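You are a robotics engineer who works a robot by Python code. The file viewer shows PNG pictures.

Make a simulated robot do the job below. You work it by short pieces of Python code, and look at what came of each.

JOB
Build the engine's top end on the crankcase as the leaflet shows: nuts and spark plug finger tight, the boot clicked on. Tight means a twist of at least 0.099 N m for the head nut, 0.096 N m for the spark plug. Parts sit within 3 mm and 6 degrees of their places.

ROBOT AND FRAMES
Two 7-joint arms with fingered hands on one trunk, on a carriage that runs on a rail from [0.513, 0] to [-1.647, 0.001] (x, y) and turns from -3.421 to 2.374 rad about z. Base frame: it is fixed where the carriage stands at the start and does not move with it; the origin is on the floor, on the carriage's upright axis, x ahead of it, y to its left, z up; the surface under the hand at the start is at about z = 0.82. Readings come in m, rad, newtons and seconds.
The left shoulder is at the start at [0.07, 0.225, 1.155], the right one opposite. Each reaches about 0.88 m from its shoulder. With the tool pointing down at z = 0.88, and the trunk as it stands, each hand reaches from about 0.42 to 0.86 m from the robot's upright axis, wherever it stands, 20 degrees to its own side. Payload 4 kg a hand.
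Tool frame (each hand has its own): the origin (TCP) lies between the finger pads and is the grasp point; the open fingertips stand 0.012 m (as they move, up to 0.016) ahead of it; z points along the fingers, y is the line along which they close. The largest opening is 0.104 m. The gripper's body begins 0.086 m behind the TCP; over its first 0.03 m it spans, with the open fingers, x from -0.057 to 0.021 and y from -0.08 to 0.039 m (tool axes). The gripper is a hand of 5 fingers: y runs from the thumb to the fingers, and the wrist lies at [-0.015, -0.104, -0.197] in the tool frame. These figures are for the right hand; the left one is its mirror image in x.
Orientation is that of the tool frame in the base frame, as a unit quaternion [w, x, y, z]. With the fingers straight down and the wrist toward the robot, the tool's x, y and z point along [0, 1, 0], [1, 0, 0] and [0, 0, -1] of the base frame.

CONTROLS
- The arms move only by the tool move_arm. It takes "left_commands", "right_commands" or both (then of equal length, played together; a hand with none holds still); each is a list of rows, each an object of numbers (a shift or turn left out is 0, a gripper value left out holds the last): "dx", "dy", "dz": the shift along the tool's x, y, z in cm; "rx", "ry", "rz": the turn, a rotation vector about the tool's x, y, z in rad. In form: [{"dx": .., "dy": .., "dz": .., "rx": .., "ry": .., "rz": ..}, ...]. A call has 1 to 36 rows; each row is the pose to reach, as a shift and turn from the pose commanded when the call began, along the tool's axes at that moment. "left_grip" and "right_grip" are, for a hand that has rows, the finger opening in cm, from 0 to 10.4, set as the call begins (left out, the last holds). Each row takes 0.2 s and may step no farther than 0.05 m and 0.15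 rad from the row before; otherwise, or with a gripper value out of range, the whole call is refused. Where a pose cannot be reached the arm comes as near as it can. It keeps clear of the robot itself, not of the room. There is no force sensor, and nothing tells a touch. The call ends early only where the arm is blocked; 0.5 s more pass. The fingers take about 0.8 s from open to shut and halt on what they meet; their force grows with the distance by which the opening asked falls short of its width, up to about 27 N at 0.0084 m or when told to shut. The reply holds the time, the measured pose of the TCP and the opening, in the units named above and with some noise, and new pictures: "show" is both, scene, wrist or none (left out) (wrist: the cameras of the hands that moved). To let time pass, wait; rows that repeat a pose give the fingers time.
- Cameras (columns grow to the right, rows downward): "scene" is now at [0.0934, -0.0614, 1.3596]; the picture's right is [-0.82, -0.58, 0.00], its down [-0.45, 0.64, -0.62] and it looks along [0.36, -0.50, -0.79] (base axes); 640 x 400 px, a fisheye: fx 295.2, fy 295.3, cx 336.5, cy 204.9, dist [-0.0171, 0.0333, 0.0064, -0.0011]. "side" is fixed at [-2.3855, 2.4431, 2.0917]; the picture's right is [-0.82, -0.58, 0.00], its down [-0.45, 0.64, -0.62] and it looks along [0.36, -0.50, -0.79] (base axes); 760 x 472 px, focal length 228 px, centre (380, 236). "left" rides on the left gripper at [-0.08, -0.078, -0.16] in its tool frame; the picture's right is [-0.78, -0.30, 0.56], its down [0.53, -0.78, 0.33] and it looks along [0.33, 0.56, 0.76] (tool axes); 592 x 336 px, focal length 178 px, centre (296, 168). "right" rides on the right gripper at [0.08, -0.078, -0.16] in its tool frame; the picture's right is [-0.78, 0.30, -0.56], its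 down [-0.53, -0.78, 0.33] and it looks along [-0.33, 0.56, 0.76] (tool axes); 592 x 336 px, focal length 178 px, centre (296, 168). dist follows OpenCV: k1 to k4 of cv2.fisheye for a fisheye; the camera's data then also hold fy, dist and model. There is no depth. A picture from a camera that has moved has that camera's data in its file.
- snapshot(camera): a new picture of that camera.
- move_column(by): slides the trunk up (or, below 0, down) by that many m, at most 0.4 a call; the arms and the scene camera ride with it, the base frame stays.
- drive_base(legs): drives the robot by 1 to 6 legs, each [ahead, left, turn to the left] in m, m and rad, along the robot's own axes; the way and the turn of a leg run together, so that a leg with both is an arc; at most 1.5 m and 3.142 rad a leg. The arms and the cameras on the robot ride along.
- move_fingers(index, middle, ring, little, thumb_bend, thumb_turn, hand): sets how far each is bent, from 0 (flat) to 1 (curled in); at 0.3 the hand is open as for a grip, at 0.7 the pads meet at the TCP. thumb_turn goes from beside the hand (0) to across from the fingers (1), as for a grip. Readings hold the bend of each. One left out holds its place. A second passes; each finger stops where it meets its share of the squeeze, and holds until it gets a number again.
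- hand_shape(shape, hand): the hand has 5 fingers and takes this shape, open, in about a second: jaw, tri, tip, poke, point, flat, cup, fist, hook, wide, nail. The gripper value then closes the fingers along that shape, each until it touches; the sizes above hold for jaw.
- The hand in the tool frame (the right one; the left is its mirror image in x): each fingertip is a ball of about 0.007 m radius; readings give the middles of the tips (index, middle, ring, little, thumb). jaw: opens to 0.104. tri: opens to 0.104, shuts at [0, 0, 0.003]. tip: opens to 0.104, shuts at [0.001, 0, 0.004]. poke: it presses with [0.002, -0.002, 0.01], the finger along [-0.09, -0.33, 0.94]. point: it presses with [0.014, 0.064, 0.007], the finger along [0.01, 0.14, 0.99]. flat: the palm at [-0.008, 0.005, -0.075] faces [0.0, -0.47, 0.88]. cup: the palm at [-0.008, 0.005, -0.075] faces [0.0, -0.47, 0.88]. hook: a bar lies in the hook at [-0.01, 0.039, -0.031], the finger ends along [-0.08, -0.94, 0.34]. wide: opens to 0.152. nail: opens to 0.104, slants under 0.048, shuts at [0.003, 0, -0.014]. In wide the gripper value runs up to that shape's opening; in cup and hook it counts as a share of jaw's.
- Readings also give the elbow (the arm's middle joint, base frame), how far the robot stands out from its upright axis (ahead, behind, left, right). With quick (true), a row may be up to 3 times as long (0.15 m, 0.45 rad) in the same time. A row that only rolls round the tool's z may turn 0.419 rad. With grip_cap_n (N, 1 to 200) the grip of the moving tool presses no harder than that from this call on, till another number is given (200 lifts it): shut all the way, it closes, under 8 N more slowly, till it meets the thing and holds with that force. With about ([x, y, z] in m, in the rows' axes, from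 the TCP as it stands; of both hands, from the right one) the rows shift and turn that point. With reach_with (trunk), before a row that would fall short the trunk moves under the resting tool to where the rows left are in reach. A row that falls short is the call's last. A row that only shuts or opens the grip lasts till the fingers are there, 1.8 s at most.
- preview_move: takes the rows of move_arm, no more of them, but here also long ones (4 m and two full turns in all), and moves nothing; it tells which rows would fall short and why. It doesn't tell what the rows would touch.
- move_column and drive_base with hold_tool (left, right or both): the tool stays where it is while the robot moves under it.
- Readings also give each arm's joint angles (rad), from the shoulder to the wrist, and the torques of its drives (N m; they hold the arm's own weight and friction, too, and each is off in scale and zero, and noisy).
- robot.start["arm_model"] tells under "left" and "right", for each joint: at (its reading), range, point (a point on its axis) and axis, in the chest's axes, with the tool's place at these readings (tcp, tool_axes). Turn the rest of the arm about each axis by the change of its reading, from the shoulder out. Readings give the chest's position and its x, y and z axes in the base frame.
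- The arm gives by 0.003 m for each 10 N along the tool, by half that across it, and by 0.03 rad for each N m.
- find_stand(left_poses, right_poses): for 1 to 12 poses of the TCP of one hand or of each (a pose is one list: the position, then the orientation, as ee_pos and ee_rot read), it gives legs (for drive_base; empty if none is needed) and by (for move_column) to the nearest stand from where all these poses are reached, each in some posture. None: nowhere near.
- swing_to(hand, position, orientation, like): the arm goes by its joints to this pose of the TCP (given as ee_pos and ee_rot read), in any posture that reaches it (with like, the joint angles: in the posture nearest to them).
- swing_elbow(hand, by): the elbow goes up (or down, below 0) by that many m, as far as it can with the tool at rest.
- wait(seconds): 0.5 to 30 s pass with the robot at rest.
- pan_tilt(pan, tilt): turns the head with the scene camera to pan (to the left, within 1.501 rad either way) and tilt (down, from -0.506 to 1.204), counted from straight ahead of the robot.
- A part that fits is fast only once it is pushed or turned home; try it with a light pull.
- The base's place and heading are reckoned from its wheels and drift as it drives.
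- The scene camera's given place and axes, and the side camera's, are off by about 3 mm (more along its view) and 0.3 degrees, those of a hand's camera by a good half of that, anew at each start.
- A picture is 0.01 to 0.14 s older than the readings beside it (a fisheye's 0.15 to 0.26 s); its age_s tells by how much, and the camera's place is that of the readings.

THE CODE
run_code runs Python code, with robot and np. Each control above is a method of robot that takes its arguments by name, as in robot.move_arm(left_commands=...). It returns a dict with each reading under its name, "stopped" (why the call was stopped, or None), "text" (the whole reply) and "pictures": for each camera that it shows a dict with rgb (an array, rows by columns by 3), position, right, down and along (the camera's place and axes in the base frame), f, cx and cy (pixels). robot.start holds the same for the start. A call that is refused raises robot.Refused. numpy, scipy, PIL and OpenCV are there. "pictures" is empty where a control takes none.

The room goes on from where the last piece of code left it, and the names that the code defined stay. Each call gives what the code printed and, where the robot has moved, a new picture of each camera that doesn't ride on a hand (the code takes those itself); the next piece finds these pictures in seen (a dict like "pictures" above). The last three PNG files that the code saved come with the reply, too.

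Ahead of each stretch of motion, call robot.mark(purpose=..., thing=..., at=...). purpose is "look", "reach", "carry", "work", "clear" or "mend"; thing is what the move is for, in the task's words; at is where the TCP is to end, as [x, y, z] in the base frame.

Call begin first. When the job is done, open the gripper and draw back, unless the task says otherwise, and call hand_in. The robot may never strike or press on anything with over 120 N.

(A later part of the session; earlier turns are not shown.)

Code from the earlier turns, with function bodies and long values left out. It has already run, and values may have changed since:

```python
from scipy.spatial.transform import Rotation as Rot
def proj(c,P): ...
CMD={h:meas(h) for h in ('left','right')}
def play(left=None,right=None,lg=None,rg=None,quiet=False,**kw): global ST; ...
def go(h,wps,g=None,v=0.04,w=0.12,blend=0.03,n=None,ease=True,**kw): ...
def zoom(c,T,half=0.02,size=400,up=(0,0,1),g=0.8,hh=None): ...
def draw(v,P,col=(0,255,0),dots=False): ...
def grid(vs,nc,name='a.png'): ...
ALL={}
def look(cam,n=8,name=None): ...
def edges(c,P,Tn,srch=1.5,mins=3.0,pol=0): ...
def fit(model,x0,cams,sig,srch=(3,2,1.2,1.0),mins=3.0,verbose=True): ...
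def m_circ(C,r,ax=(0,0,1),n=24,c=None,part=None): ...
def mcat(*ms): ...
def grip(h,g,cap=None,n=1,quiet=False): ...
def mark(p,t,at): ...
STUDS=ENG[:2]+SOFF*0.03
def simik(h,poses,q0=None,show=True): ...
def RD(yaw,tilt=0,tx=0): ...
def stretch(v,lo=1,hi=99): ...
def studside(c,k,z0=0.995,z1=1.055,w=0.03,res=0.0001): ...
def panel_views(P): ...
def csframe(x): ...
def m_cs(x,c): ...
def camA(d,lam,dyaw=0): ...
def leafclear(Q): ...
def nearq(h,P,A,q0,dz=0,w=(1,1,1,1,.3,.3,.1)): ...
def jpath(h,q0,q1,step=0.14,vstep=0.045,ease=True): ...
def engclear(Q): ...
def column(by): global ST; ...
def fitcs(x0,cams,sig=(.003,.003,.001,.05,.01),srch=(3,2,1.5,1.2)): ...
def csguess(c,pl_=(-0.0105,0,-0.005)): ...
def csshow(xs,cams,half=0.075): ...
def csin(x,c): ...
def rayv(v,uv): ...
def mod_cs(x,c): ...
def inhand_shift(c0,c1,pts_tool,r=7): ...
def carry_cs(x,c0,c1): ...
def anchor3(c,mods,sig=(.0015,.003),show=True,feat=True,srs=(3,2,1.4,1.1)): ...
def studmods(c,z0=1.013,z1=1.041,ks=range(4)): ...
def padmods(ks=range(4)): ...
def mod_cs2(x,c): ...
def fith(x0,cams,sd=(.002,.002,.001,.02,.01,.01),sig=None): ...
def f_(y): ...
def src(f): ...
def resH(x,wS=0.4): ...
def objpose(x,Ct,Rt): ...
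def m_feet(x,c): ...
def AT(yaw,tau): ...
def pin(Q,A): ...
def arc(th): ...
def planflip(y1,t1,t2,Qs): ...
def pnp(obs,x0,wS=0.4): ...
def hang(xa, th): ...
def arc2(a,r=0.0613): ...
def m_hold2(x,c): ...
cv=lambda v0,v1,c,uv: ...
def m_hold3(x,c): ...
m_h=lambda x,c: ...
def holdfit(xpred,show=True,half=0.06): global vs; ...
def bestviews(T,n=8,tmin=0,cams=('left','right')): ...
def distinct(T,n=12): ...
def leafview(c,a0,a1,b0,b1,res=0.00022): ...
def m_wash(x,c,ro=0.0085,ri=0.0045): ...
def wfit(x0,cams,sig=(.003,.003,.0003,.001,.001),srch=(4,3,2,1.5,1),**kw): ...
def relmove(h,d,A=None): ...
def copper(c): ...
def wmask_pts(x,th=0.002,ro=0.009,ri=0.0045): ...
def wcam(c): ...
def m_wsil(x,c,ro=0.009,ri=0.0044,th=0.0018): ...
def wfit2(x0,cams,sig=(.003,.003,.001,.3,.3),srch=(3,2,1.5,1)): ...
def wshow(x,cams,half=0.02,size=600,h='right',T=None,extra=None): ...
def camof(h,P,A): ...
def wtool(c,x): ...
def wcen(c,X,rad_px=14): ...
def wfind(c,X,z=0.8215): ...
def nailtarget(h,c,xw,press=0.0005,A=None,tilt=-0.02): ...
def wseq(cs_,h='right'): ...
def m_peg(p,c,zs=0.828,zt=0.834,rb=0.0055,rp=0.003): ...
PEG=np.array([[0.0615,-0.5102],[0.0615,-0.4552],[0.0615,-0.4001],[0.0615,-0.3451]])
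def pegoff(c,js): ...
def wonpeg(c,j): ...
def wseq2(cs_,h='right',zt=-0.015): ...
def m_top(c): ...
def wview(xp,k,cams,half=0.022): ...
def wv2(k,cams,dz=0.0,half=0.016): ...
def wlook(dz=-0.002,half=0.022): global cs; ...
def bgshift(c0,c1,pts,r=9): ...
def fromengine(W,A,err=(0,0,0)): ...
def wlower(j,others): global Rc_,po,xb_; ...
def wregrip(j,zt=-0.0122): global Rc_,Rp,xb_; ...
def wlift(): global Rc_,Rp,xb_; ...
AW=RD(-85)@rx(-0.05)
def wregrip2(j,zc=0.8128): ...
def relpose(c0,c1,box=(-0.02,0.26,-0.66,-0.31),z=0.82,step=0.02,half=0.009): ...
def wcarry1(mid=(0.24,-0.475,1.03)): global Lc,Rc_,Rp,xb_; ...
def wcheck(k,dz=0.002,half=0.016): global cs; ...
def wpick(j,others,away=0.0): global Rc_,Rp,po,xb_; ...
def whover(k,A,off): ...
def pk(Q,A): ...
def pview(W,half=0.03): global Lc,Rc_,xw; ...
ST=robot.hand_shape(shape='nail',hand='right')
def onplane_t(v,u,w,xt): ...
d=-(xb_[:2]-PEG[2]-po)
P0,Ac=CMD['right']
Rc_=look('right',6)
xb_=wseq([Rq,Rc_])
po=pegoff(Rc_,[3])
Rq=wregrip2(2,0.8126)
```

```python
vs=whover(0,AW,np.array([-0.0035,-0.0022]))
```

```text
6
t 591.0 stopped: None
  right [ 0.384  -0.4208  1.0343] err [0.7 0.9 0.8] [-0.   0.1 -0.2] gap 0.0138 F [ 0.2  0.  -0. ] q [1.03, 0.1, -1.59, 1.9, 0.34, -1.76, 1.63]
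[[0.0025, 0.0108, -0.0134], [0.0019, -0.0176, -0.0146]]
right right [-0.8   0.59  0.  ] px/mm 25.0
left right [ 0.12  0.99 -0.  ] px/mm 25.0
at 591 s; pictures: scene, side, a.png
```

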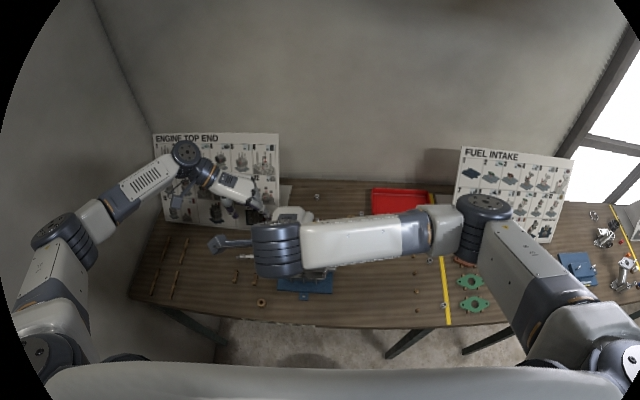

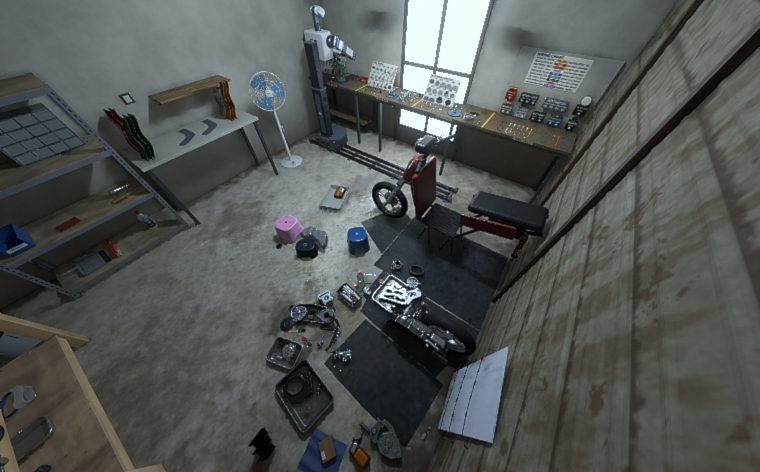

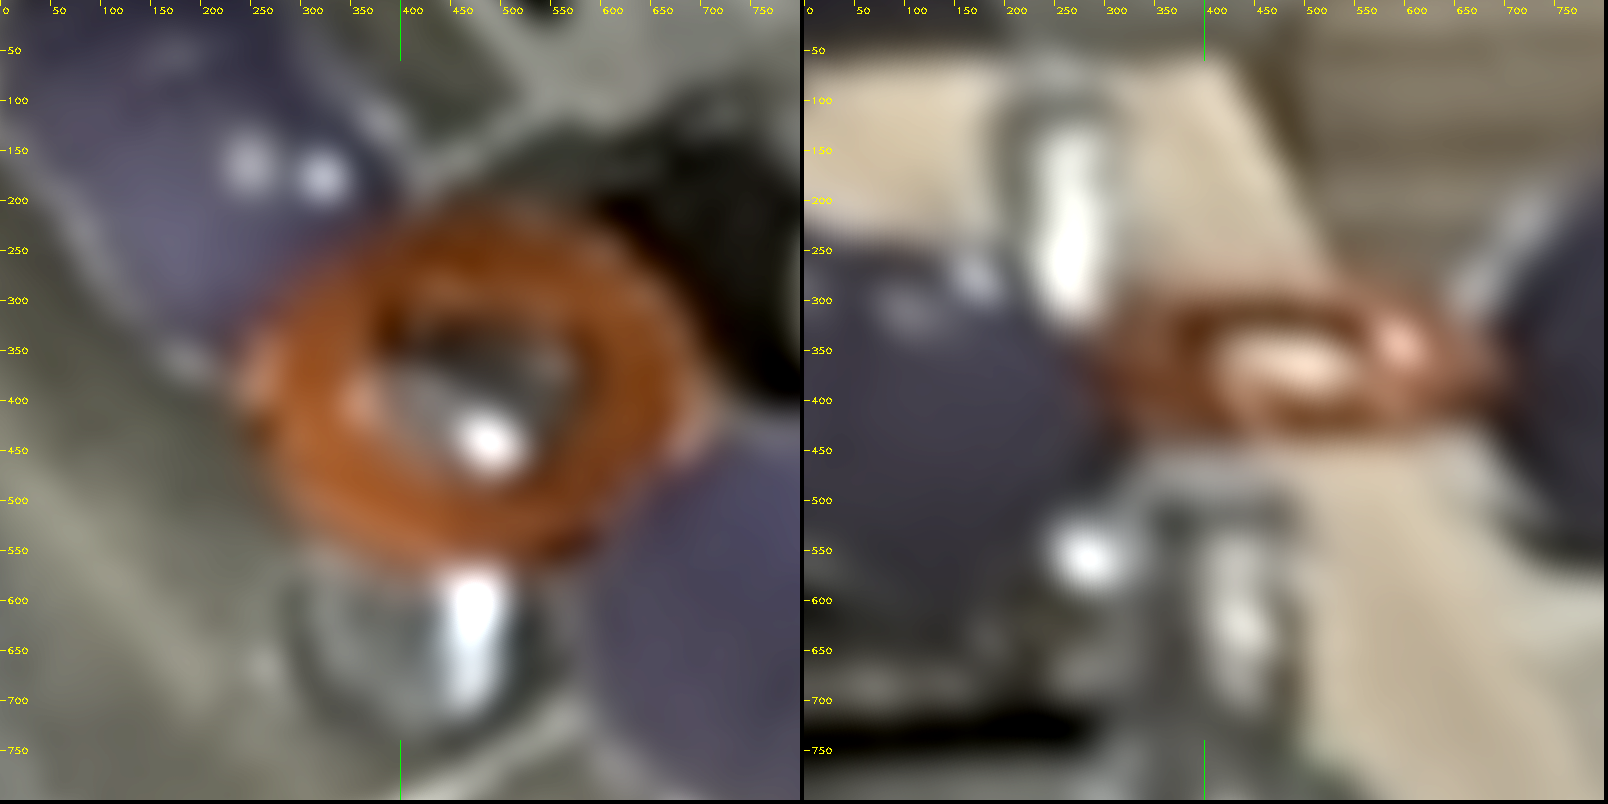

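```python
P0,Ac=CMD['right']
r=play(right=[(P0+[0.0007,-0.0029,-0.0015],Ac),(P0+[0.0007,-0.0029,-0.0032],Ac)]); vs=wcheck(0,0.0)
```

```text
t 591.8 stopped: None
  right [ 0.3848 -0.4244  1.0308] err [0.8 0.2 0.5] [-0.   0.  -0.2] gap 0.0138 F [ 0.2 -0.8 -1.2] q [1.03, 0.1, -1.59, 1.89, 0.34, -1.74, 1.62]
[[0.0025, 0.0108, -0.0134], [0.0019, -0.0176, -0.0146]]
right right [-0.79  0.61  0.  ] px/mm 25.0
left right [ 0.12  0.99 -0.  ] px/mm 25.0
at 592 s; pictures: scene, side, a.png
```

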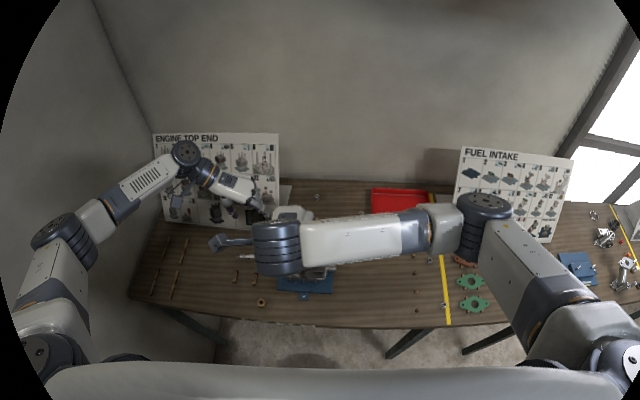

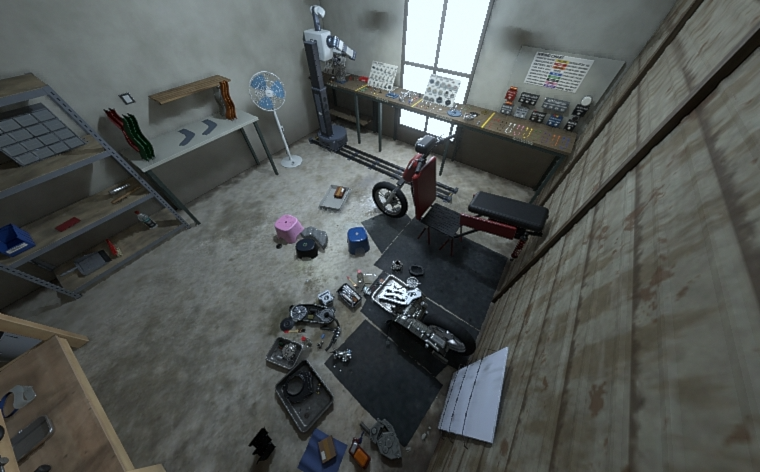

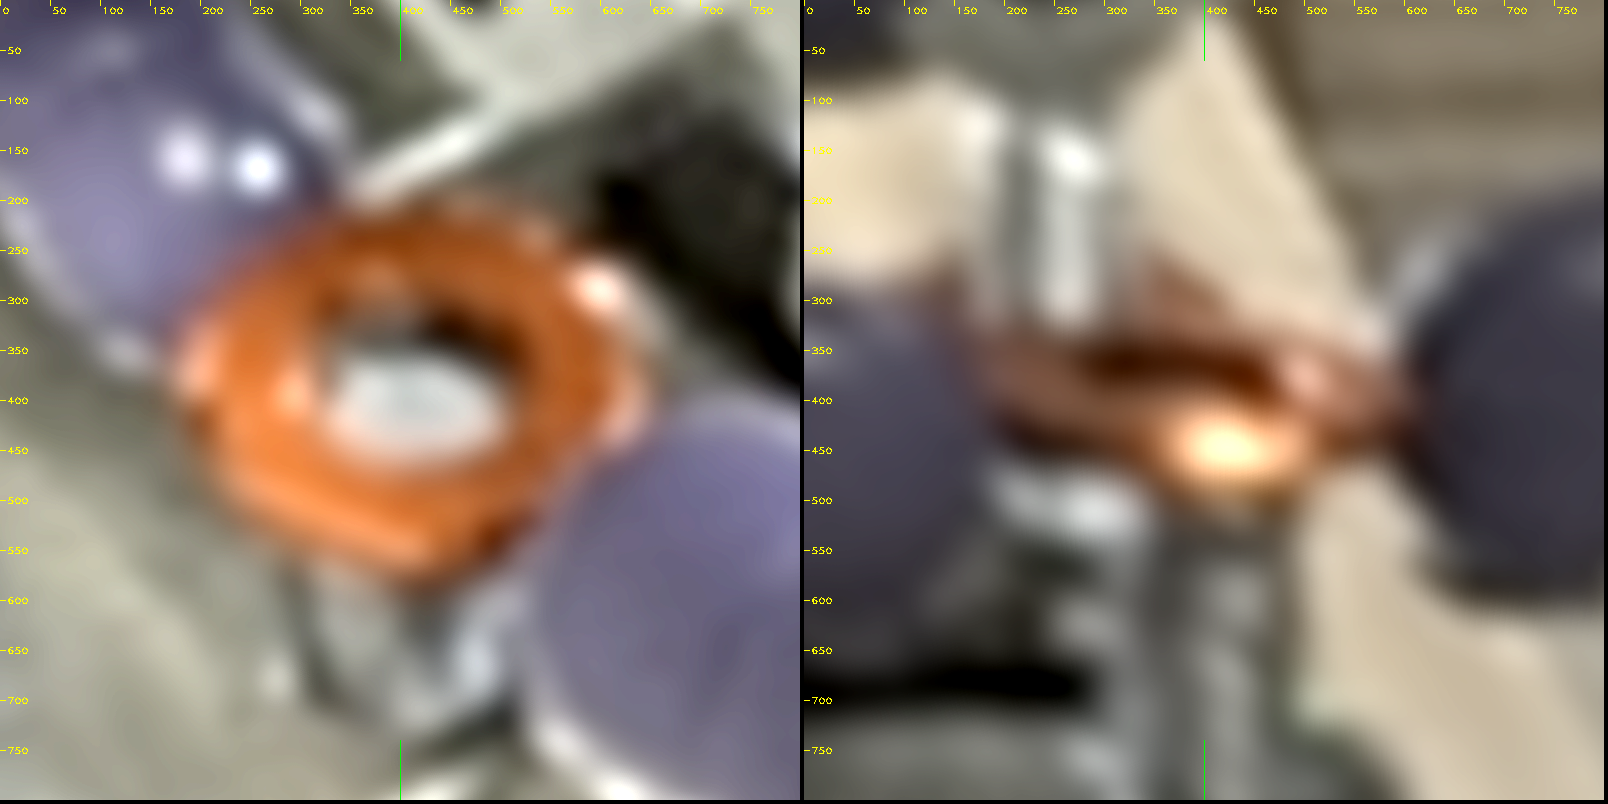

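```python
P0,Ac=CMD['right']
r=go('right',[(P0+[0.0002,0.0003,-0.0016],Ac)],n=2); vs=wcheck(0,0.0)
```

```text
t 592.3 stopped: None
  right [ 0.3843 -0.4257  1.0299] err [ 0.1 -1.4  1.2] [-0.   0.  -0.2] gap 0.0138 F [ 0.3 -0.8 -1.3] q [1.03, 0.1, -1.59, 1.89, 0.34, -1.74, 1.62]
[[0.0025, 0.0108, -0.0134], [0.0019, -0.0176, -0.0146]]
right right [-0.78  0.62  0.  ] px/mm 25.0
left right [ 0.12  0.99 -0.  ] px/mm 25.0
at 592 s; pictures: scene, side, a.png
```

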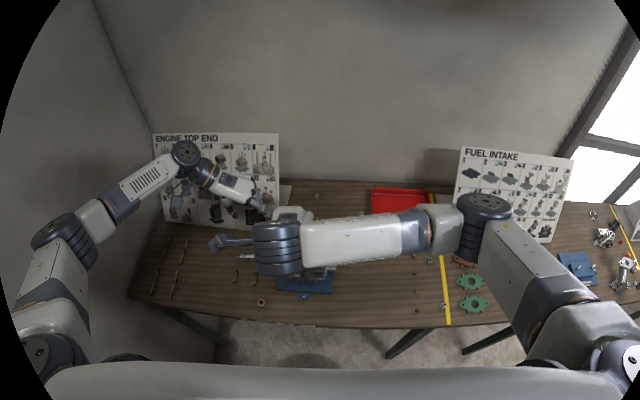

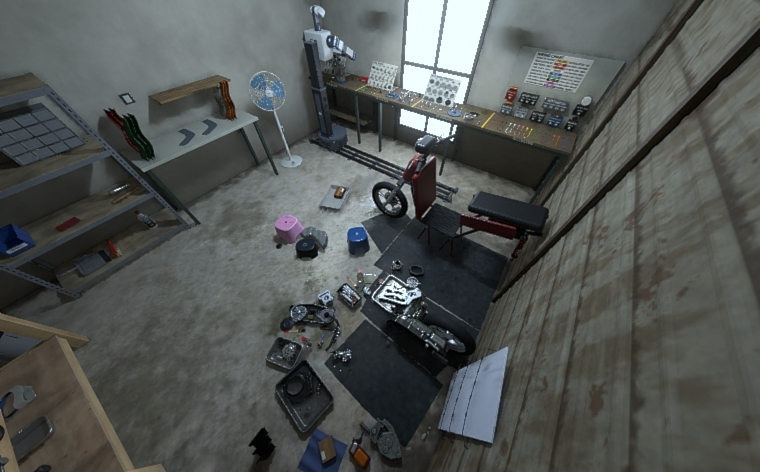

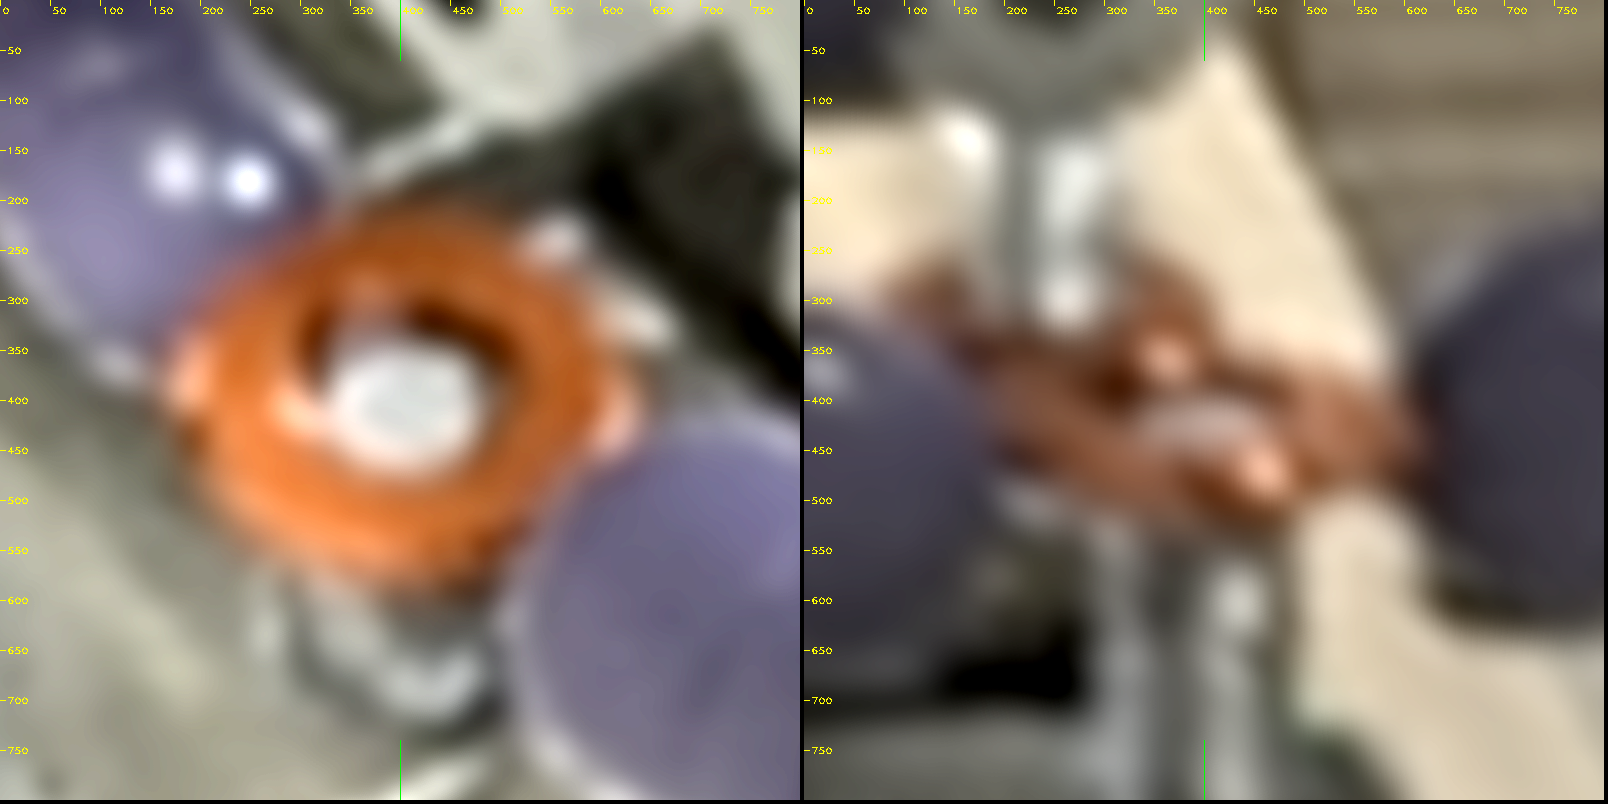

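```python
mark('clear','washer',CMD['right'][0])
r=grip('right',2.6)
vs=wcheck(0,-0.008,0.022)
```

```text
t 593.4 stopped: None
  right [ 0.3843 -0.4258  1.03  ] err [ 0.1 -1.5  1.3] [-0.   0.  -0.2] gap 0.0263 F [-0.2  0.1  0.2] q [1.03, 0.1, -1.59, 1.89, 0.34, -1.74, 1.62]
   tips [[0.0023, 0.0212, -0.0125], [-0.0094, -0.0035, -0.0474], [-0.0255, -0.0066, -0.056], [-0.0368, -0.0081, -0.062], [0.003, -0.0211, -0.0153]]
[[0.0023, 0.0212, -0.0125], [0.003, -0.0211, -0.0153]]
right right [-0.78  0.62  0.  ] px/mm 18.181818181818183
left right [ 0.12  0.99 -0.  ] px/mm 18.181818181818183
at 593 s; pictures: scene, side, a.png
```

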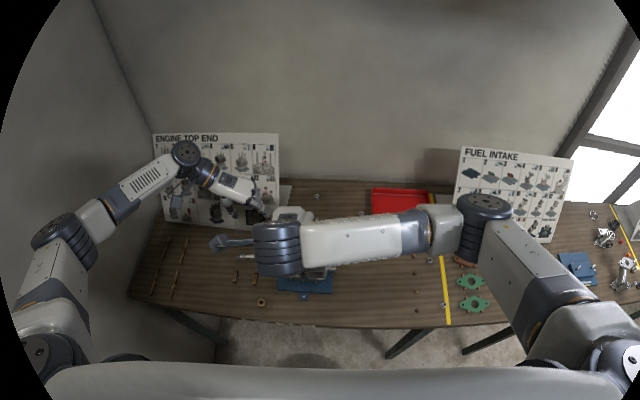

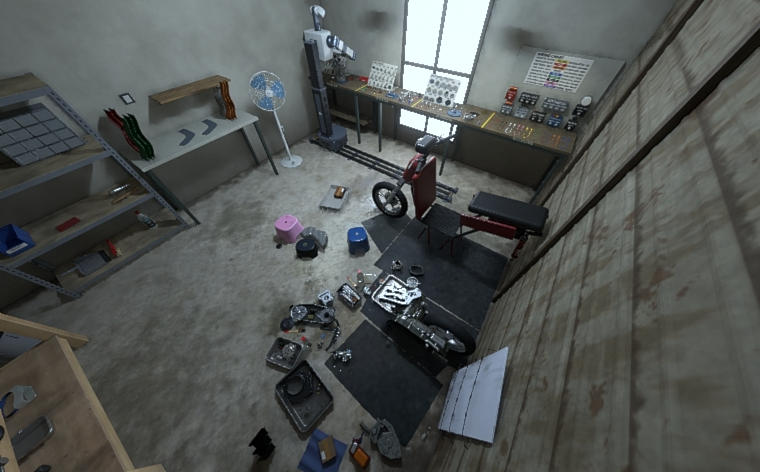

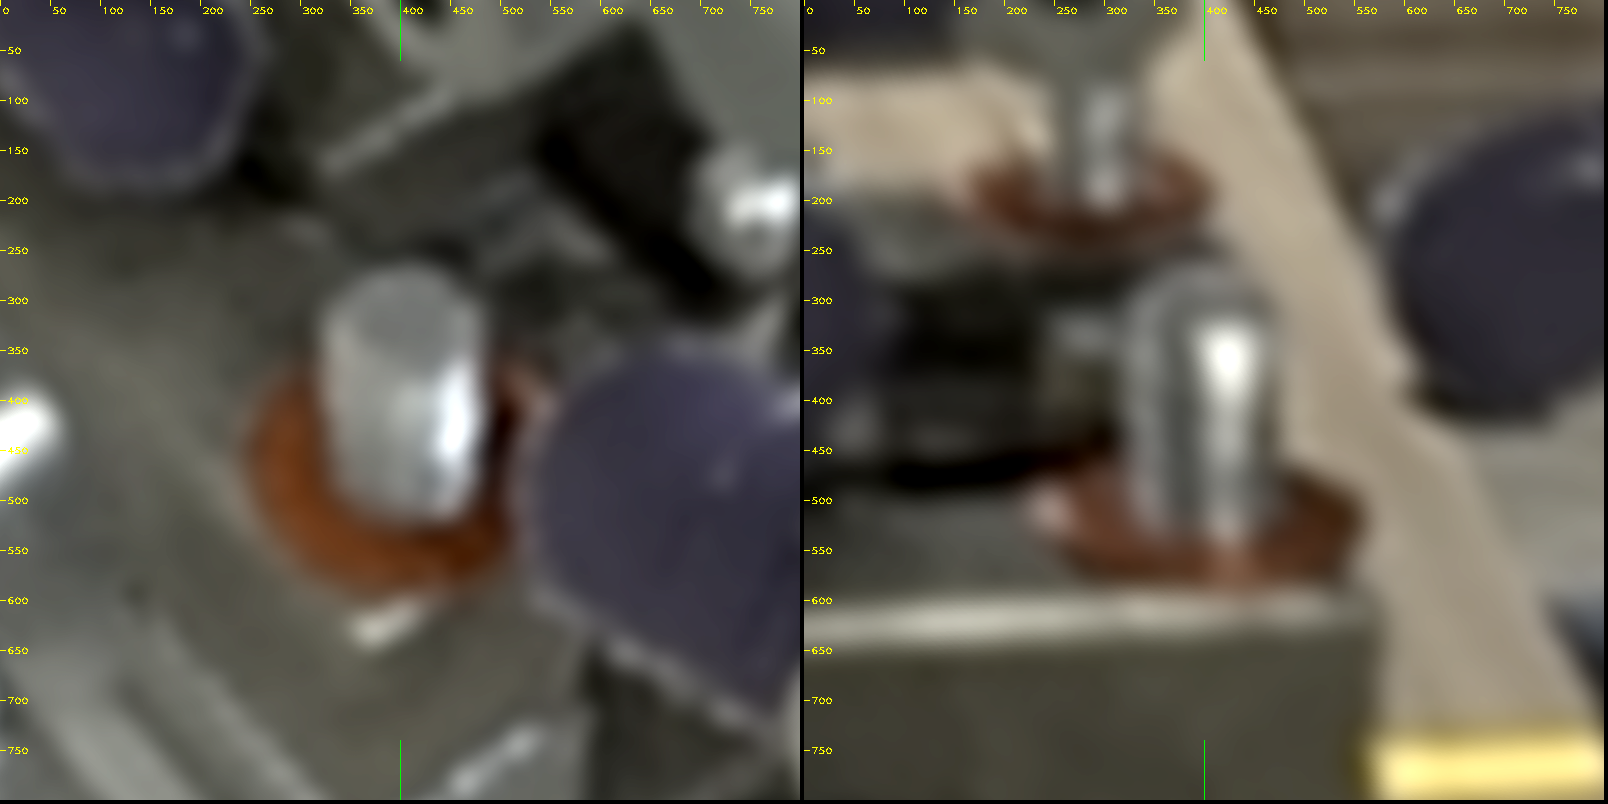

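```python
NUT0=np.array([[0.360,-0.712],[0.213,-0.655],[0.012,-0.496],[-0.013,-0.359]])
vs=[]
for p in NUT0:
    T=np.r_[p,0.826]; ks=distinct(T,4); print(ks,[ALL[q]['position'].round(2).tolist() for q in ks])
    for q in ks[:4]: vs.append(stretch(zoom(ALL[q],T,0.025,400),0.5,99.7))
grid(vs,4,'a.png')
seen_=set()
for n_,c in ALL.items():
    if 'st' in c:
        for h in ('left','right'):
            if c['st'].get(h+'_shape')=='tri':
                key=(h,round(c['st'][h+'_finger_gap'],3))
                if key not in seen_: seen_.add(key); print(n_,c['st']['t'],key,c['st'][h+'_fingertips'])
print(ST["right joints allow a turn about the tool's z of"])
```

```text
47 54.9 ('left', 0.026) [[-0.0096, 0.0205, 0.0045], [0.009, 0.0199, 0.0038], [0.0247, -0.0069, -0.0548], [0.0366, -0.0076, -0.062], [-0.0001, -0.0207, 0.0031]]
L150 58.2 ('left', 0.094) [[-0.0083, 0.0533, 0.0043], [0.0086, 0.0537, 0.0043], [0.0247, -0.0069, -0.0548], [0.0366, -0.0076, -0.062], [0.0001, -0.0551, 0.0034]]
L151 59.8 ('left', 0.093) [[-0.0083, 0.0533, 0.0043], [0.0086, 0.0537, 0.0043], [0.0247, -0.0069, -0.0548], [0.0366, -0.0076, -0.062], [0.0008, -0.0576, 0.0022]]
L152 60.4 ('left', 0.085) [[-0.0092, 0.0501, 0.0036], [0.0086, 0.049, 0.0036], [0.0247, -0.0069, -0.0548], [0.0366, -0.0076, -0.062], [-0.0001, -0.0541, 0.0015]]
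L153 61.4 ('left', 0.091) [[-0.0094, 0.0521, 0.0039], [0.009, 0.052, 0.0045], [0.0247, -0.0069, -0.0548], [0.0366, -0.0076, -0.062], [-0.0002, -0.0531, 0.0023]]
L155 65.4 ('left', 0.075) [[-0.0085, 0.0443, 0.0049], [0.0093, 0.0408, 0.0038], [0.0258, -0.0057, -0.0655], [0.0377, -0.0052, -0.0693], [0.0, -0.0473, 0.003]]
L158 68.1 ('left', 0.076) [[-0.0088, 0.0447, 0.0044], [0.0093, 0.0408, 0.0038], [0.0258, -0.0057, -0.0655], [0.0377, -0.0052, -0.0693], [-0.0001, -0.0467, 0.0034]]
L159 72.6 ('left', 0.092) [[-0.0093, 0.0531, 0.0039], [0.0092, 0.053, 0.0035], [0.0253, -0.0067, -0.0556], [0.0366, -0.0079, -0.0618], [0.0006, -0.0543, 0.0032]]
L160 75.0 ('left', 0.058) [[-0.0086, 0.036, 0.0038], [0.0084, 0.0364, 0.0044], [0.0256, -0.0074, -0.055], [0.0366, -0.0079, -0.0618], [-0.0003, -0.0372, 0.003]]
L161 77.5 ('left', 0.041) [[-0.0088, 0.0251, 0.0038], [0.0089, 0.0275, 0.0034], [0.0253, -0.0068, -0.0598], [0.0358, -0.0064, -0.0657], [0.0, -0.0287, 0.0027]]
L162 81.2 ('left', 0.061) [[-0.0081, 0.0369, 0.0036], [0.0088, 0.0369, 0.0043], [0.0256, -0.0066, -0.0551], [0.0369, -0.0081, -0.0619], [-0.0005, -0.0375, 0.0027]]
L163 85.1 ('left', 0.096) [[-0.0087, 0.0564, 0.0036], [0.0095, 0.0558, 0.0049], [0.0256, -0.0066, -0.0551], [0.0369, -0.0081, -0.0619], [0.0006, -0.0576, 0.0027]]
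L165 88.8 ('left', 0.082) [[-0.0084, 0.0479, 0.0037], [0.0091, 0.0485, 0.0039], [0.0252, -0.0044, -0.063], [0.0368, -0.0061, -0.0694], [-0.0004, -0.0476, 0.0029]]
L168 94.7 ('left', 0.08) [[-0.0079, 0.0466, 0.0044], [0.0088, 0.0453, 0.0037], [0.0248, -0.0064, -0.0626], [0.0369, -0.006, -0.0678], [-0.0001, -0.0463, 0.0032]]
L170 96.6 ('left', 0.073) [[-0.0093, 0.0425, 0.003], [0.0088, 0.0437, 0.0046], [0.0252, -0.0063, -0.0592], [0.0371, -0.007, -0.0644], [0.0, -0.041, 0.0036]]
L172 98.0 ('left', 0.097) [[-0.0094, 0.056, 0.0037], [0.0093, 0.0557, 0.0044], [0.0233, -0.0066, -0.0551], [0.0367, -0.0072, -0.0611], [0.0002, -0.0571, 0.0018]]
R204 168.5 ('right', 0.096) [[0.0075, 0.058, 0.0031], [-0.0089, 0.0591, 0.0044], [-0.0246, -0.0083, -0.0498], [-0.0378, -0.0091, -0.0576], [-0.0002, -0.0594, 0.0028]]
R205 172.4 ('right', 0.088) [[0.008, 0.0526, 0.0031], [-0.0088, 0.0523, 0.0044], [-0.0249, -0.0076, -0.0545], [-0.0364, -0.0084, -0.0623], [-0.0001, -0.053, 0.0027]]
R207 175.3 ('right', 0.075) [[0.0083, 0.0467, 0.0036], [-0.0093, 0.046, 0.0039], [-0.0252, -0.004, -0.0659], [-0.0368, -0.006, -0.071], [0.0007, -0.0445, 0.0026]]
R214 183.2 ('right', 0.031) [[0.0078, 0.0182, 0.0016], [-0.0091, 0.0212, -0.0007], [-0.0252, -0.004, -0.0659], [-0.0368, -0.006, -0.071], [0.0034, 0.0018, -0.0045]]
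R219 186.9 ('right', 0.063) [[0.0091, 0.0389, 0.0046], [-0.0085, 0.0382, 0.0049], [-0.0252, -0.0073, -0.0559], [-0.0362, -0.0079, -0.0619], [-0.0001, -0.0389, 0.003]]
R221 189.1 ('left', 0.059) [[-0.0095, 0.036, 0.0041], [0.0091, 0.0366, 0.004], [0.0237, -0.0071, -0.0559], [0.0367, -0.0085, -0.0615], [0.0001, -0.0384, 0.0032]]
R224 195.0 ('right', 0.062) [[0.0081, 0.0369, 0.0038], [-0.0085, 0.0382, 0.0049], [-0.0252, -0.0073, -0.0559], [-0.0362, -0.0079, -0.0619], [-0.001, -0.0394, 0.0032]]
R230 198.8 ('right', 0.061) [[0.0087, 0.0374, 0.0038], [-0.0085, 0.0382, 0.0049], [-0.0252, -0.0073, -0.0559], [-0.0362, -0.0079, -0.0619], [0.0007, -0.039, 0.0036]]
R232 201.5 ('left', 0.063) [[-0.0075, 0.0356, 0.0041], [0.0086, 0.039, 0.004], [0.025, -0.006, -0.0608], [0.036, -0.0069, -0.067], [0.0068, -0.0387, 0.0027]]
R242 212.2 ('left', 0.062) [[-0.0094, 0.0368, 0.0047], [0.0079, 0.0399, 0.0045], [0.0245, -0.0048, -0.0621], [0.0351, -0.0074, -0.0675], [0.0012, -0.0391, 0.003]]
R247 213.6 ('right', 0.059) [[0.007, 0.0396, 0.0028], [-0.0092, 0.0348, 0.0037], [-0.0251, -0.0067, -0.0575], [-0.0361, -0.0082, -0.0638], [0.0016, -0.0389, 0.0016]]
R249 217.6 ('left', 0.055) [[-0.0076, 0.0363, 0.0037], [0.0089, 0.0347, 0.0046], [0.0238, -0.0078, -0.0591], [0.0363, -0.0062, -0.0648], [0.0009, -0.0346, 0.0027]]
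L254 222.3 ('right', 0.064) [[0.009, 0.038, 0.0041], [-0.0088, 0.038, 0.0036], [-0.0245, -0.0067, -0.0558], [-0.0361, -0.0079, -0.0622], [0.0002, -0.0385, 0.0029]]
L256 223.6 ('left', 0.025) [[-0.0085, 0.0169, 0.0032], [0.0092, 0.0179, 0.0032], [0.0252, -0.0068, -0.0561], [0.0364, -0.0085, -0.063], [0.0004, -0.0161, 0.0013]]
L261 228.4 ('left', 0.0) [[-0.0079, 0.0026, 0.0032], [0.009, 0.007, 0.0039], [0.0247, -0.0053, -0.065], [0.0375, -0.0065, -0.0693], [0.0006, -0.0069, 0.0027]]
L290 254.1 ('left', 0.012) [[-0.0087, 0.013, 0.0028], [0.0093, 0.0126, 0.0042], [0.0259, -0.0067, -0.0562], [0.0355, -0.0083, -0.0616], [-0.0002, -0.0142, 0.0022]]
L315 297.9 ('left', 0.029) [[-0.0091, 0.0217, 0.0034], [0.0088, 0.0213, 0.0037], [0.0253, -0.0069, -0.0563], [0.037, -0.0074, -0.0616], [0.0001, -0.0222, 0.0029]]
R329 314.3 ('right', 0.06) [[0.009, 0.038, 0.0041], [-0.0088, 0.038, 0.0036], [-0.0242, -0.0069, -0.0563], [-0.0361, -0.0079, -0.0622], [0.0003, -0.0359, 0.002]]
R331 315.3 ('right', 0.07) [[0.009, 0.038, 0.0041], [-0.0088, 0.038, 0.0036], [-0.0242, -0.0069, -0.0563], [-0.0361, -0.0079, -0.0622], [0.0, -0.0476, 0.003]]
L335 319.4 ('left', 0.074) [[-0.009, 0.0435, 0.0038], [0.0089, 0.0463, 0.0044], [0.025, -0.0057, -0.0573], [0.0366, -0.0066, -0.0624], [-0.0014, -0.0425, 0.0031]]
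L339 321.8 ('left', 0.065) [[-0.0087, 0.0419, 0.0044], [0.0086, 0.0398, 0.0037], [0.0247, -0.0076, -0.0592], [0.0364, -0.0079, -0.0633], [-0.0002, -0.0385, 0.0028]]
L343 325.4 ('left', 0.064) [[-0.0083, 0.0413, 0.0026], [0.0093, 0.0411, 0.0044], [0.0243, -0.0071, -0.0564], [0.0364, -0.0079, -0.0633], [0.0002, -0.0415, 0.0032]]
L345 326.5 ('left', 0.095) [[-0.0089, 0.0563, 0.0026], [0.0085, 0.0557, 0.004], [0.025, -0.0064, -0.0567], [0.0356, -0.0081, -0.0622], [-0.0001, -0.0581, 0.0025]]
L350 333.6 ('left', 0.072) [[-0.0096, 0.0459, 0.0045], [0.009, 0.0449, 0.0042], [0.0254, -0.0069, -0.0565], [0.0352, -0.0072, -0.0634], [-0.0001, -0.0457, 0.0022]]
L357 339.4 ('left', 0.098) [[-0.0089, 0.0575, 0.0026], [0.0098, 0.0581, 0.0045], [0.0251, -0.0068, -0.0567], [0.0359, -0.0074, -0.0625], [-0.0003, -0.0576, 0.0015]]
S433 399.2 ('left', 0.102) [[-0.0089, 0.0582, 0.0034], [0.0096, 0.0586, 0.0046], [0.0252, -0.0073, -0.0566], [0.0365, -0.0089, -0.0605], [-0.001, -0.0587, 0.0026]]
L437 405.7 ('left', 0.034) [[-0.0091, 0.025, 0.0035], [0.0091, 0.0249, 0.0042], [0.0251, -0.0071, -0.0548], [0.0372, -0.0073, -0.0622], [-0.0002, -0.0259, 0.0028]]
L438 407.4 ('left', 0.03) [[-0.0091, 0.0217, 0.0045], [0.0087, 0.0218, 0.0042], [0.0251, -0.0071, -0.0548], [0.0372, -0.0073, -0.0622], [-0.0002, -0.0229, 0.0025]]
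L439 410.7 ('left', 0.013) [[-0.0087, 0.0122, 0.0034], [0.0077, 0.0133, 0.004], [0.0237, -0.0072, -0.0616], [0.0361, -0.0086, -0.0681], [-0.0006, -0.0152, 0.0021]]
L440 412.0 ('left', 0.011) [[-0.0088, 0.0109, 0.004], [0.0086, 0.0118, 0.0037], [0.025, -0.0045, -0.0658], [0.0366, -0.0064, -0.0707], [-0.0014, -0.0153, 0.0027]]
L445 417.3 ('left', 0.01) [[-0.0091, 0.0104, 0.0035], [0.0088, 0.0112, 0.0033], [0.025, -0.0045, -0.0658], [0.0366, -0.0064, -0.0707], [-0.0014, -0.0153, 0.0027]]
L449 422.6 ('left', 0.022) [[-0.0093, 0.0191, 0.0043], [0.0086, 0.0188, 0.0042], [0.0247, -0.0064, -0.0552], [0.0367, -0.008, -0.062], [0.0003, -0.0202, 0.0028]]
L453 431.0 ('left', 0.077) [[-0.0081, 0.0475, 0.0041], [0.0089, 0.0443, 0.0037], [0.0247, -0.0073, -0.057], [0.0363, -0.0084, -0.0629], [-0.0001, -0.0451, 0.0032]]
[1.396, -4.363]
at 593 s; pictures: a.png
```

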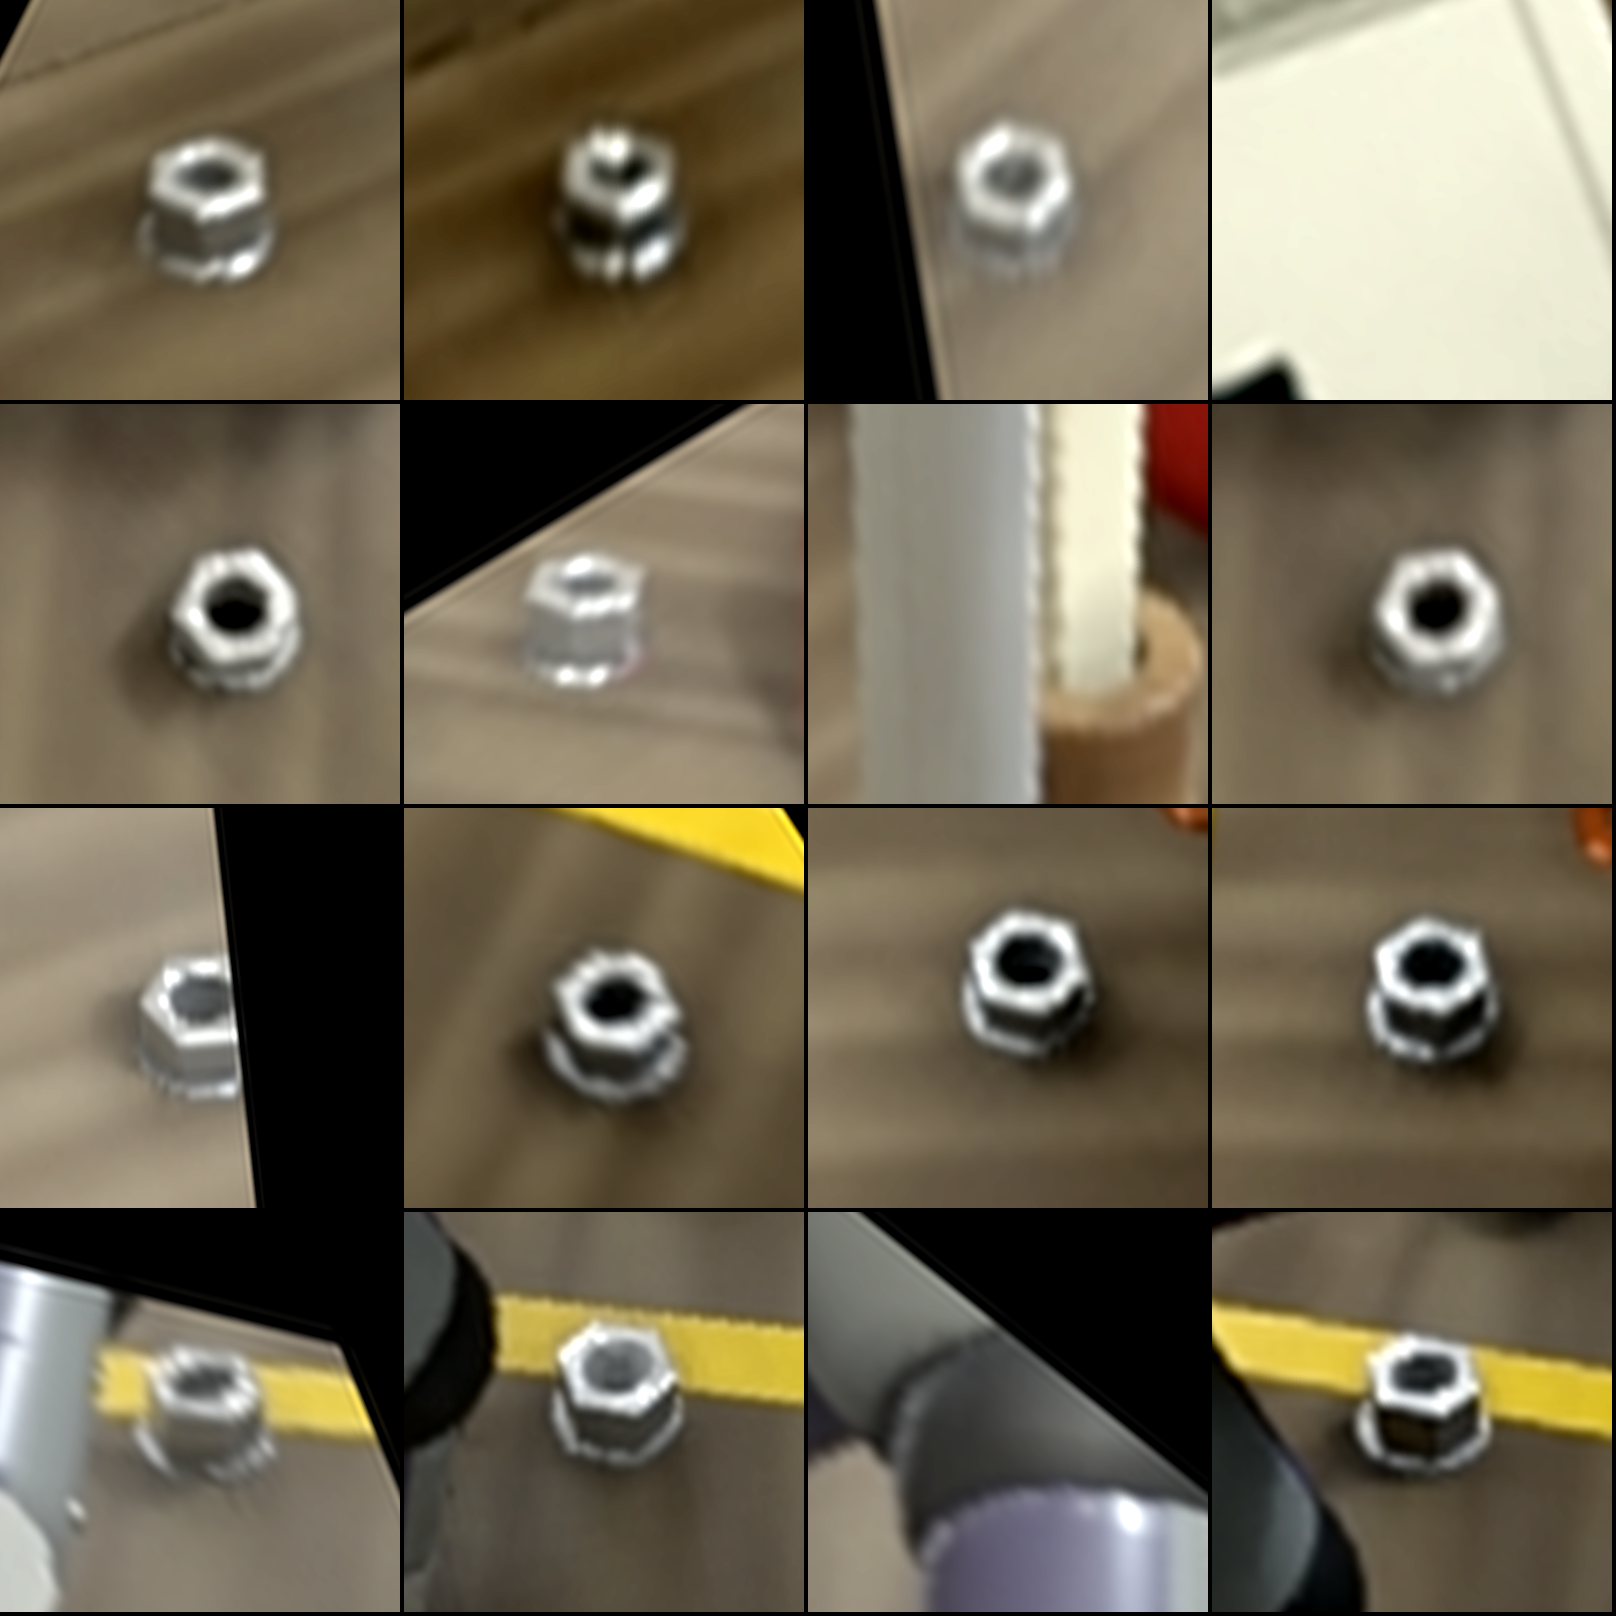

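```python
np.set_printoptions(linewidth=200)
print([ (j_['range']) for j_ in robot.start['arm_model']['right']['joints']] if 'joints' in robot.start['arm_model']['right'] else robot.start['arm_model']['right'].keys())
for kk in (2,1):
    Pn=np.r_[STUDS[kk],1.048]
    print('stud',kk)
    o=simik('right',[(Pn,RD(y)) for y in np.arange(-85,-181,-12)],show=False); print(np.c_[np.arange(-85,-181,-12),o].round(2))
    ys=np.arange(-85,170,5); o=simik('right',[(Pn,RD(y)) for y in ys],show=False); print(np.c_[ys,o][::4].round(2))
print(ST['trunk travel left (down, up)'])
```

```text
dict_keys(['at', 'range', 'point', 'axis', 'slides', 'tcp', 'tool_axes'])
stud 2
[[ -85.      1.05    0.27   -1.54    2.07    0.42   -1.77    1.59   -0.01   -0.37    1.21]
 [ -97.      1.01    0.2    -1.51    2.02    0.4    -1.92    1.74    0.01   -0.37    1.2 ]
 [-109.      0.97    0.13   -1.47    1.95    0.39   -2.06    1.88    0.03   -0.36    1.19]
 [-121.      0.93    0.06   -1.43    1.88    0.37   -2.18    2.01    0.06   -0.35    1.18]
 [-133.      0.89    0.     -1.38    1.79    0.36   -2.29    2.13    0.08   -0.35    1.17]
 [-145.      0.85   -0.06   -1.31    1.71    0.34   -2.38    2.26    0.1    -0.34    1.16]
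 [-157.      0.81   -0.11   -1.24    1.62    0.32   -2.45    2.38    0.11   -0.33    1.15]
 [-169.      0.77   -0.16   -1.16    1.53    0.3    -2.51    2.51    0.13   -0.31    1.14]]
[[-85.     1.05   0.27  -1.54   2.07   0.42  -1.77   1.59  -0.01  -0.37   1.21]
 [-65.     1.1    0.38  -1.57   2.11   0.48  -1.48   1.32  -0.05  -0.37   1.23]
 [-45.     1.17   0.47  -1.6    2.1    0.62  -1.18   0.99  -0.08  -0.37   1.25]
 [-25.     1.25   0.52  -1.65   2.04   0.88  -0.92   0.58  -0.09  -0.37   1.28]
 [ -5.     1.34   0.51  -1.72   1.93   1.28  -0.76   0.02  -0.09  -0.38   1.3 ]
 [ 15.     1.34   0.47  -1.69   1.8    1.67  -0.84  -0.59  -0.08  -0.39   1.3 ]
 [ 35.     1.31   0.39  -1.63   1.65   1.87  -1.05  -1.05  -0.05  -0.39   1.29]
 [ 55.     1.31   0.29  -1.61   1.5    1.97  -1.28  -1.39  -0.02  -0.4    1.29]
 [ 75.     1.33   0.18  -1.62   1.38   2.    -1.49  -1.69   0.02  -0.41   1.29]
 [ 95.     1.35   0.07  -1.66   1.28   1.98  -1.67  -1.97   0.05  -0.41   1.3 ]
 [115.     1.37  -0.02  -1.7    1.24   1.92  -1.8   -2.25   0.09  -0.41   1.31]
 [135.     1.4   -0.08  -1.76   1.25   1.83  -1.89  -2.51   0.11  -0.41   1.32]
 [155.     1.43  -0.12  -1.81   1.32   1.72  -1.92  -2.76   0.12  -0.41   1.33]]
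stud 1
[[ -85.      1.09    0.11   -1.5     1.76    0.46   -1.64    1.5     0.04   -0.38    1.22]
 [ -97.      1.07    0.04   -1.47    1.7     0.43   -1.79    1.65    0.07   -0.38    1.21]
 [-109.      1.04   -0.03   -1.45    1.62    0.41   -1.91    1.79    0.09   -0.37    1.21]
 [-121.      1.02   -0.1    -1.41    1.53    0.39   -2.02    1.92    0.11   -0.37    1.2 ]
 [-133.      0.99   -0.16   -1.36    1.43    0.38   -2.12    2.05    0.13   -0.36    1.2 ]
 [-145.      0.97   -0.22   -1.31    1.32    0.37   -2.2     2.18    0.15   -0.35    1.2 ]
 [-157.      0.96   -0.29   -1.24    1.2     0.35   -2.26    2.31    0.17   -0.34    1.2 ]
 [-169.      0.95   -0.34   -1.16    1.08    0.34   -2.3     2.44    0.19   -0.33    1.2 ]]
[[-85.     1.09   0.11  -1.5    1.76   0.46  -1.64   1.5    0.04  -0.38   1.22]
 [-65.     1.13   0.21  -1.52   1.81   0.54  -1.39   1.22   0.01  -0.39   1.23]
 [-45.     1.18   0.28  -1.54   1.8    0.71  -1.12   0.87  -0.02  -0.39   1.25]
 [-25.     1.24   0.32  -1.58   1.73   1.    -0.91   0.41  -0.03  -0.39   1.27]
 [ -5.     1.27   0.31  -1.58   1.61   1.39  -0.84  -0.18  -0.03  -0.4    1.28]
 [ 15.     1.25   0.25  -1.52   1.45   1.68  -0.99  -0.73  -0.01  -0.4    1.27]
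 [ 35.     1.25   0.15  -1.48   1.27   1.84  -1.21  -1.16   0.03  -0.4    1.27]
 [ 55.     1.26   0.03  -1.48   1.07   1.91  -1.44  -1.53   0.07  -0.4    1.28]
 [ 75.     1.29  -0.1   -1.51   0.87   1.92  -1.66  -1.87   0.11  -0.4    1.29]
 [ 95.     1.32  -0.24  -1.57   0.7    1.87  -1.83  -2.21   0.16  -0.39   1.3 ]
 [115.     1.34  -0.34  -1.65   0.59   1.8   -1.94  -2.55   0.19  -0.38   1.3 ]
 [135.     1.36  -0.39  -1.73   0.61   1.71  -1.99  -2.84   0.21  -0.37   1.31]
 [155.     1.4   -0.39  -1.8    0.74   1.62  -1.98  -3.08   0.21  -0.38   1.32]]
[-0.872, 0.068]
at 593 s; pictures: none, as the robot has not moved
```

```python
ND=dict(af=0.0065,h=0.011,rf=0.0085,hf=0.0018,rh=0.004)
def m_nut(x,c,nd=None,hole=True):
    nd=nd or ND; C=np.array(x[:3]); ph=x[3]
    R=np.eye(3) if len(x)<6 else Rot.from_rotvec([x[4],x[5],0]).as_matrix()
    ms=[]; Ps=[];Ts=[]; ez=R[:,2]
    for i in range(6):
        a=ph+np.pi/6+i*np.pi/3; n_=R@np.array([np.cos(a),np.sin(a),0]); t_=np.cross(ez,n_)
        for s in (-0.002,0,0.002): Ps.append(C+ez*nd['h']+n_*nd['af']+t_*s); Ts.append(t_)
    ms.append((np.array(Ps),np.array(Ts)))
    if hole: ms.append(m_circ(C+ez*nd['h'],nd['rh'],ez,12))
    ms.append(m_circ(C+ez*0.0003,nd['rf'],ez,14,c,(-85,85)))
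    return mcat(*ms)
def nfit(cams,p,z=0.8206,ph0=None,show=True,half=0.016):
    best=None
    for ph in ([ph0] if ph0 is not None else np.radians([0,20,40])):
        x=fit(m_nut,np.r_[p[:2],z,ph],cams,np.array([.003,.003,.0001,.4]),srch=(2.5,1.5,1.2,1),verbose=False)
        sc=np.mean([ (lambda e:np.sum(e[:,5]*np.exp(-(((proj(c,m_nut(x,c)[0][e[:,0].astype(int)])-e[:,1:3])*e[:,3:5]).sum(1)/0.3)**2/2)))(edges(c,*m_nut(x,c),1.0)) for c in cams])
        if best is None or sc>best[0]: best=(sc,x)
    x=best[1]; x[3]=(x[3]+np.pi/6)%(np.pi/3)-np.pi/6; return x
vs=[]
for p in NUT0:
    T=np.r_[p,0.826]; ks=distinct(T,4)
    for q in ks[:4]:
        c=ALL[q]; x=nfit([c],p); print(q,x[:2],round(np.degrees(x[3])))
        v=stretch(zoom(c,x[:3]+[0,0,0.005],0.016,380),0.5,99.7); draw(v,m_nut(x,c)[0],dots=True); vs.append(v)
grid(vs,4,'a.png')
```

```text
L439 [ 0.3601 -0.7107] -5
L3 [ 0.3587 -0.7109] -8
L425 [ 0.3595 -0.7114] -6
L466 [ 0.36  -0.712] 0
L369 [ 0.2136 -0.6551] 11
R562 [ 0.2135 -0.6527] 27
L6 [ 0.2125 -0.6558] -8
L362 [ 0.2123 -0.6538] -17
R291 [ 0.0113 -0.4957] -2
L166 [ 0.0114 -0.4957] -27
R367 [ 0.0124 -0.4946] -22
R393 [ 0.0125 -0.4956] -11
L268 [-0.0118 -0.3584] -22
R504 [-0.014  -0.3592] 20
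L304 [-0.0103 -0.3626] 11
R654 [-0.014  -0.3579] 11
at 593 s; pictures: a.png
```

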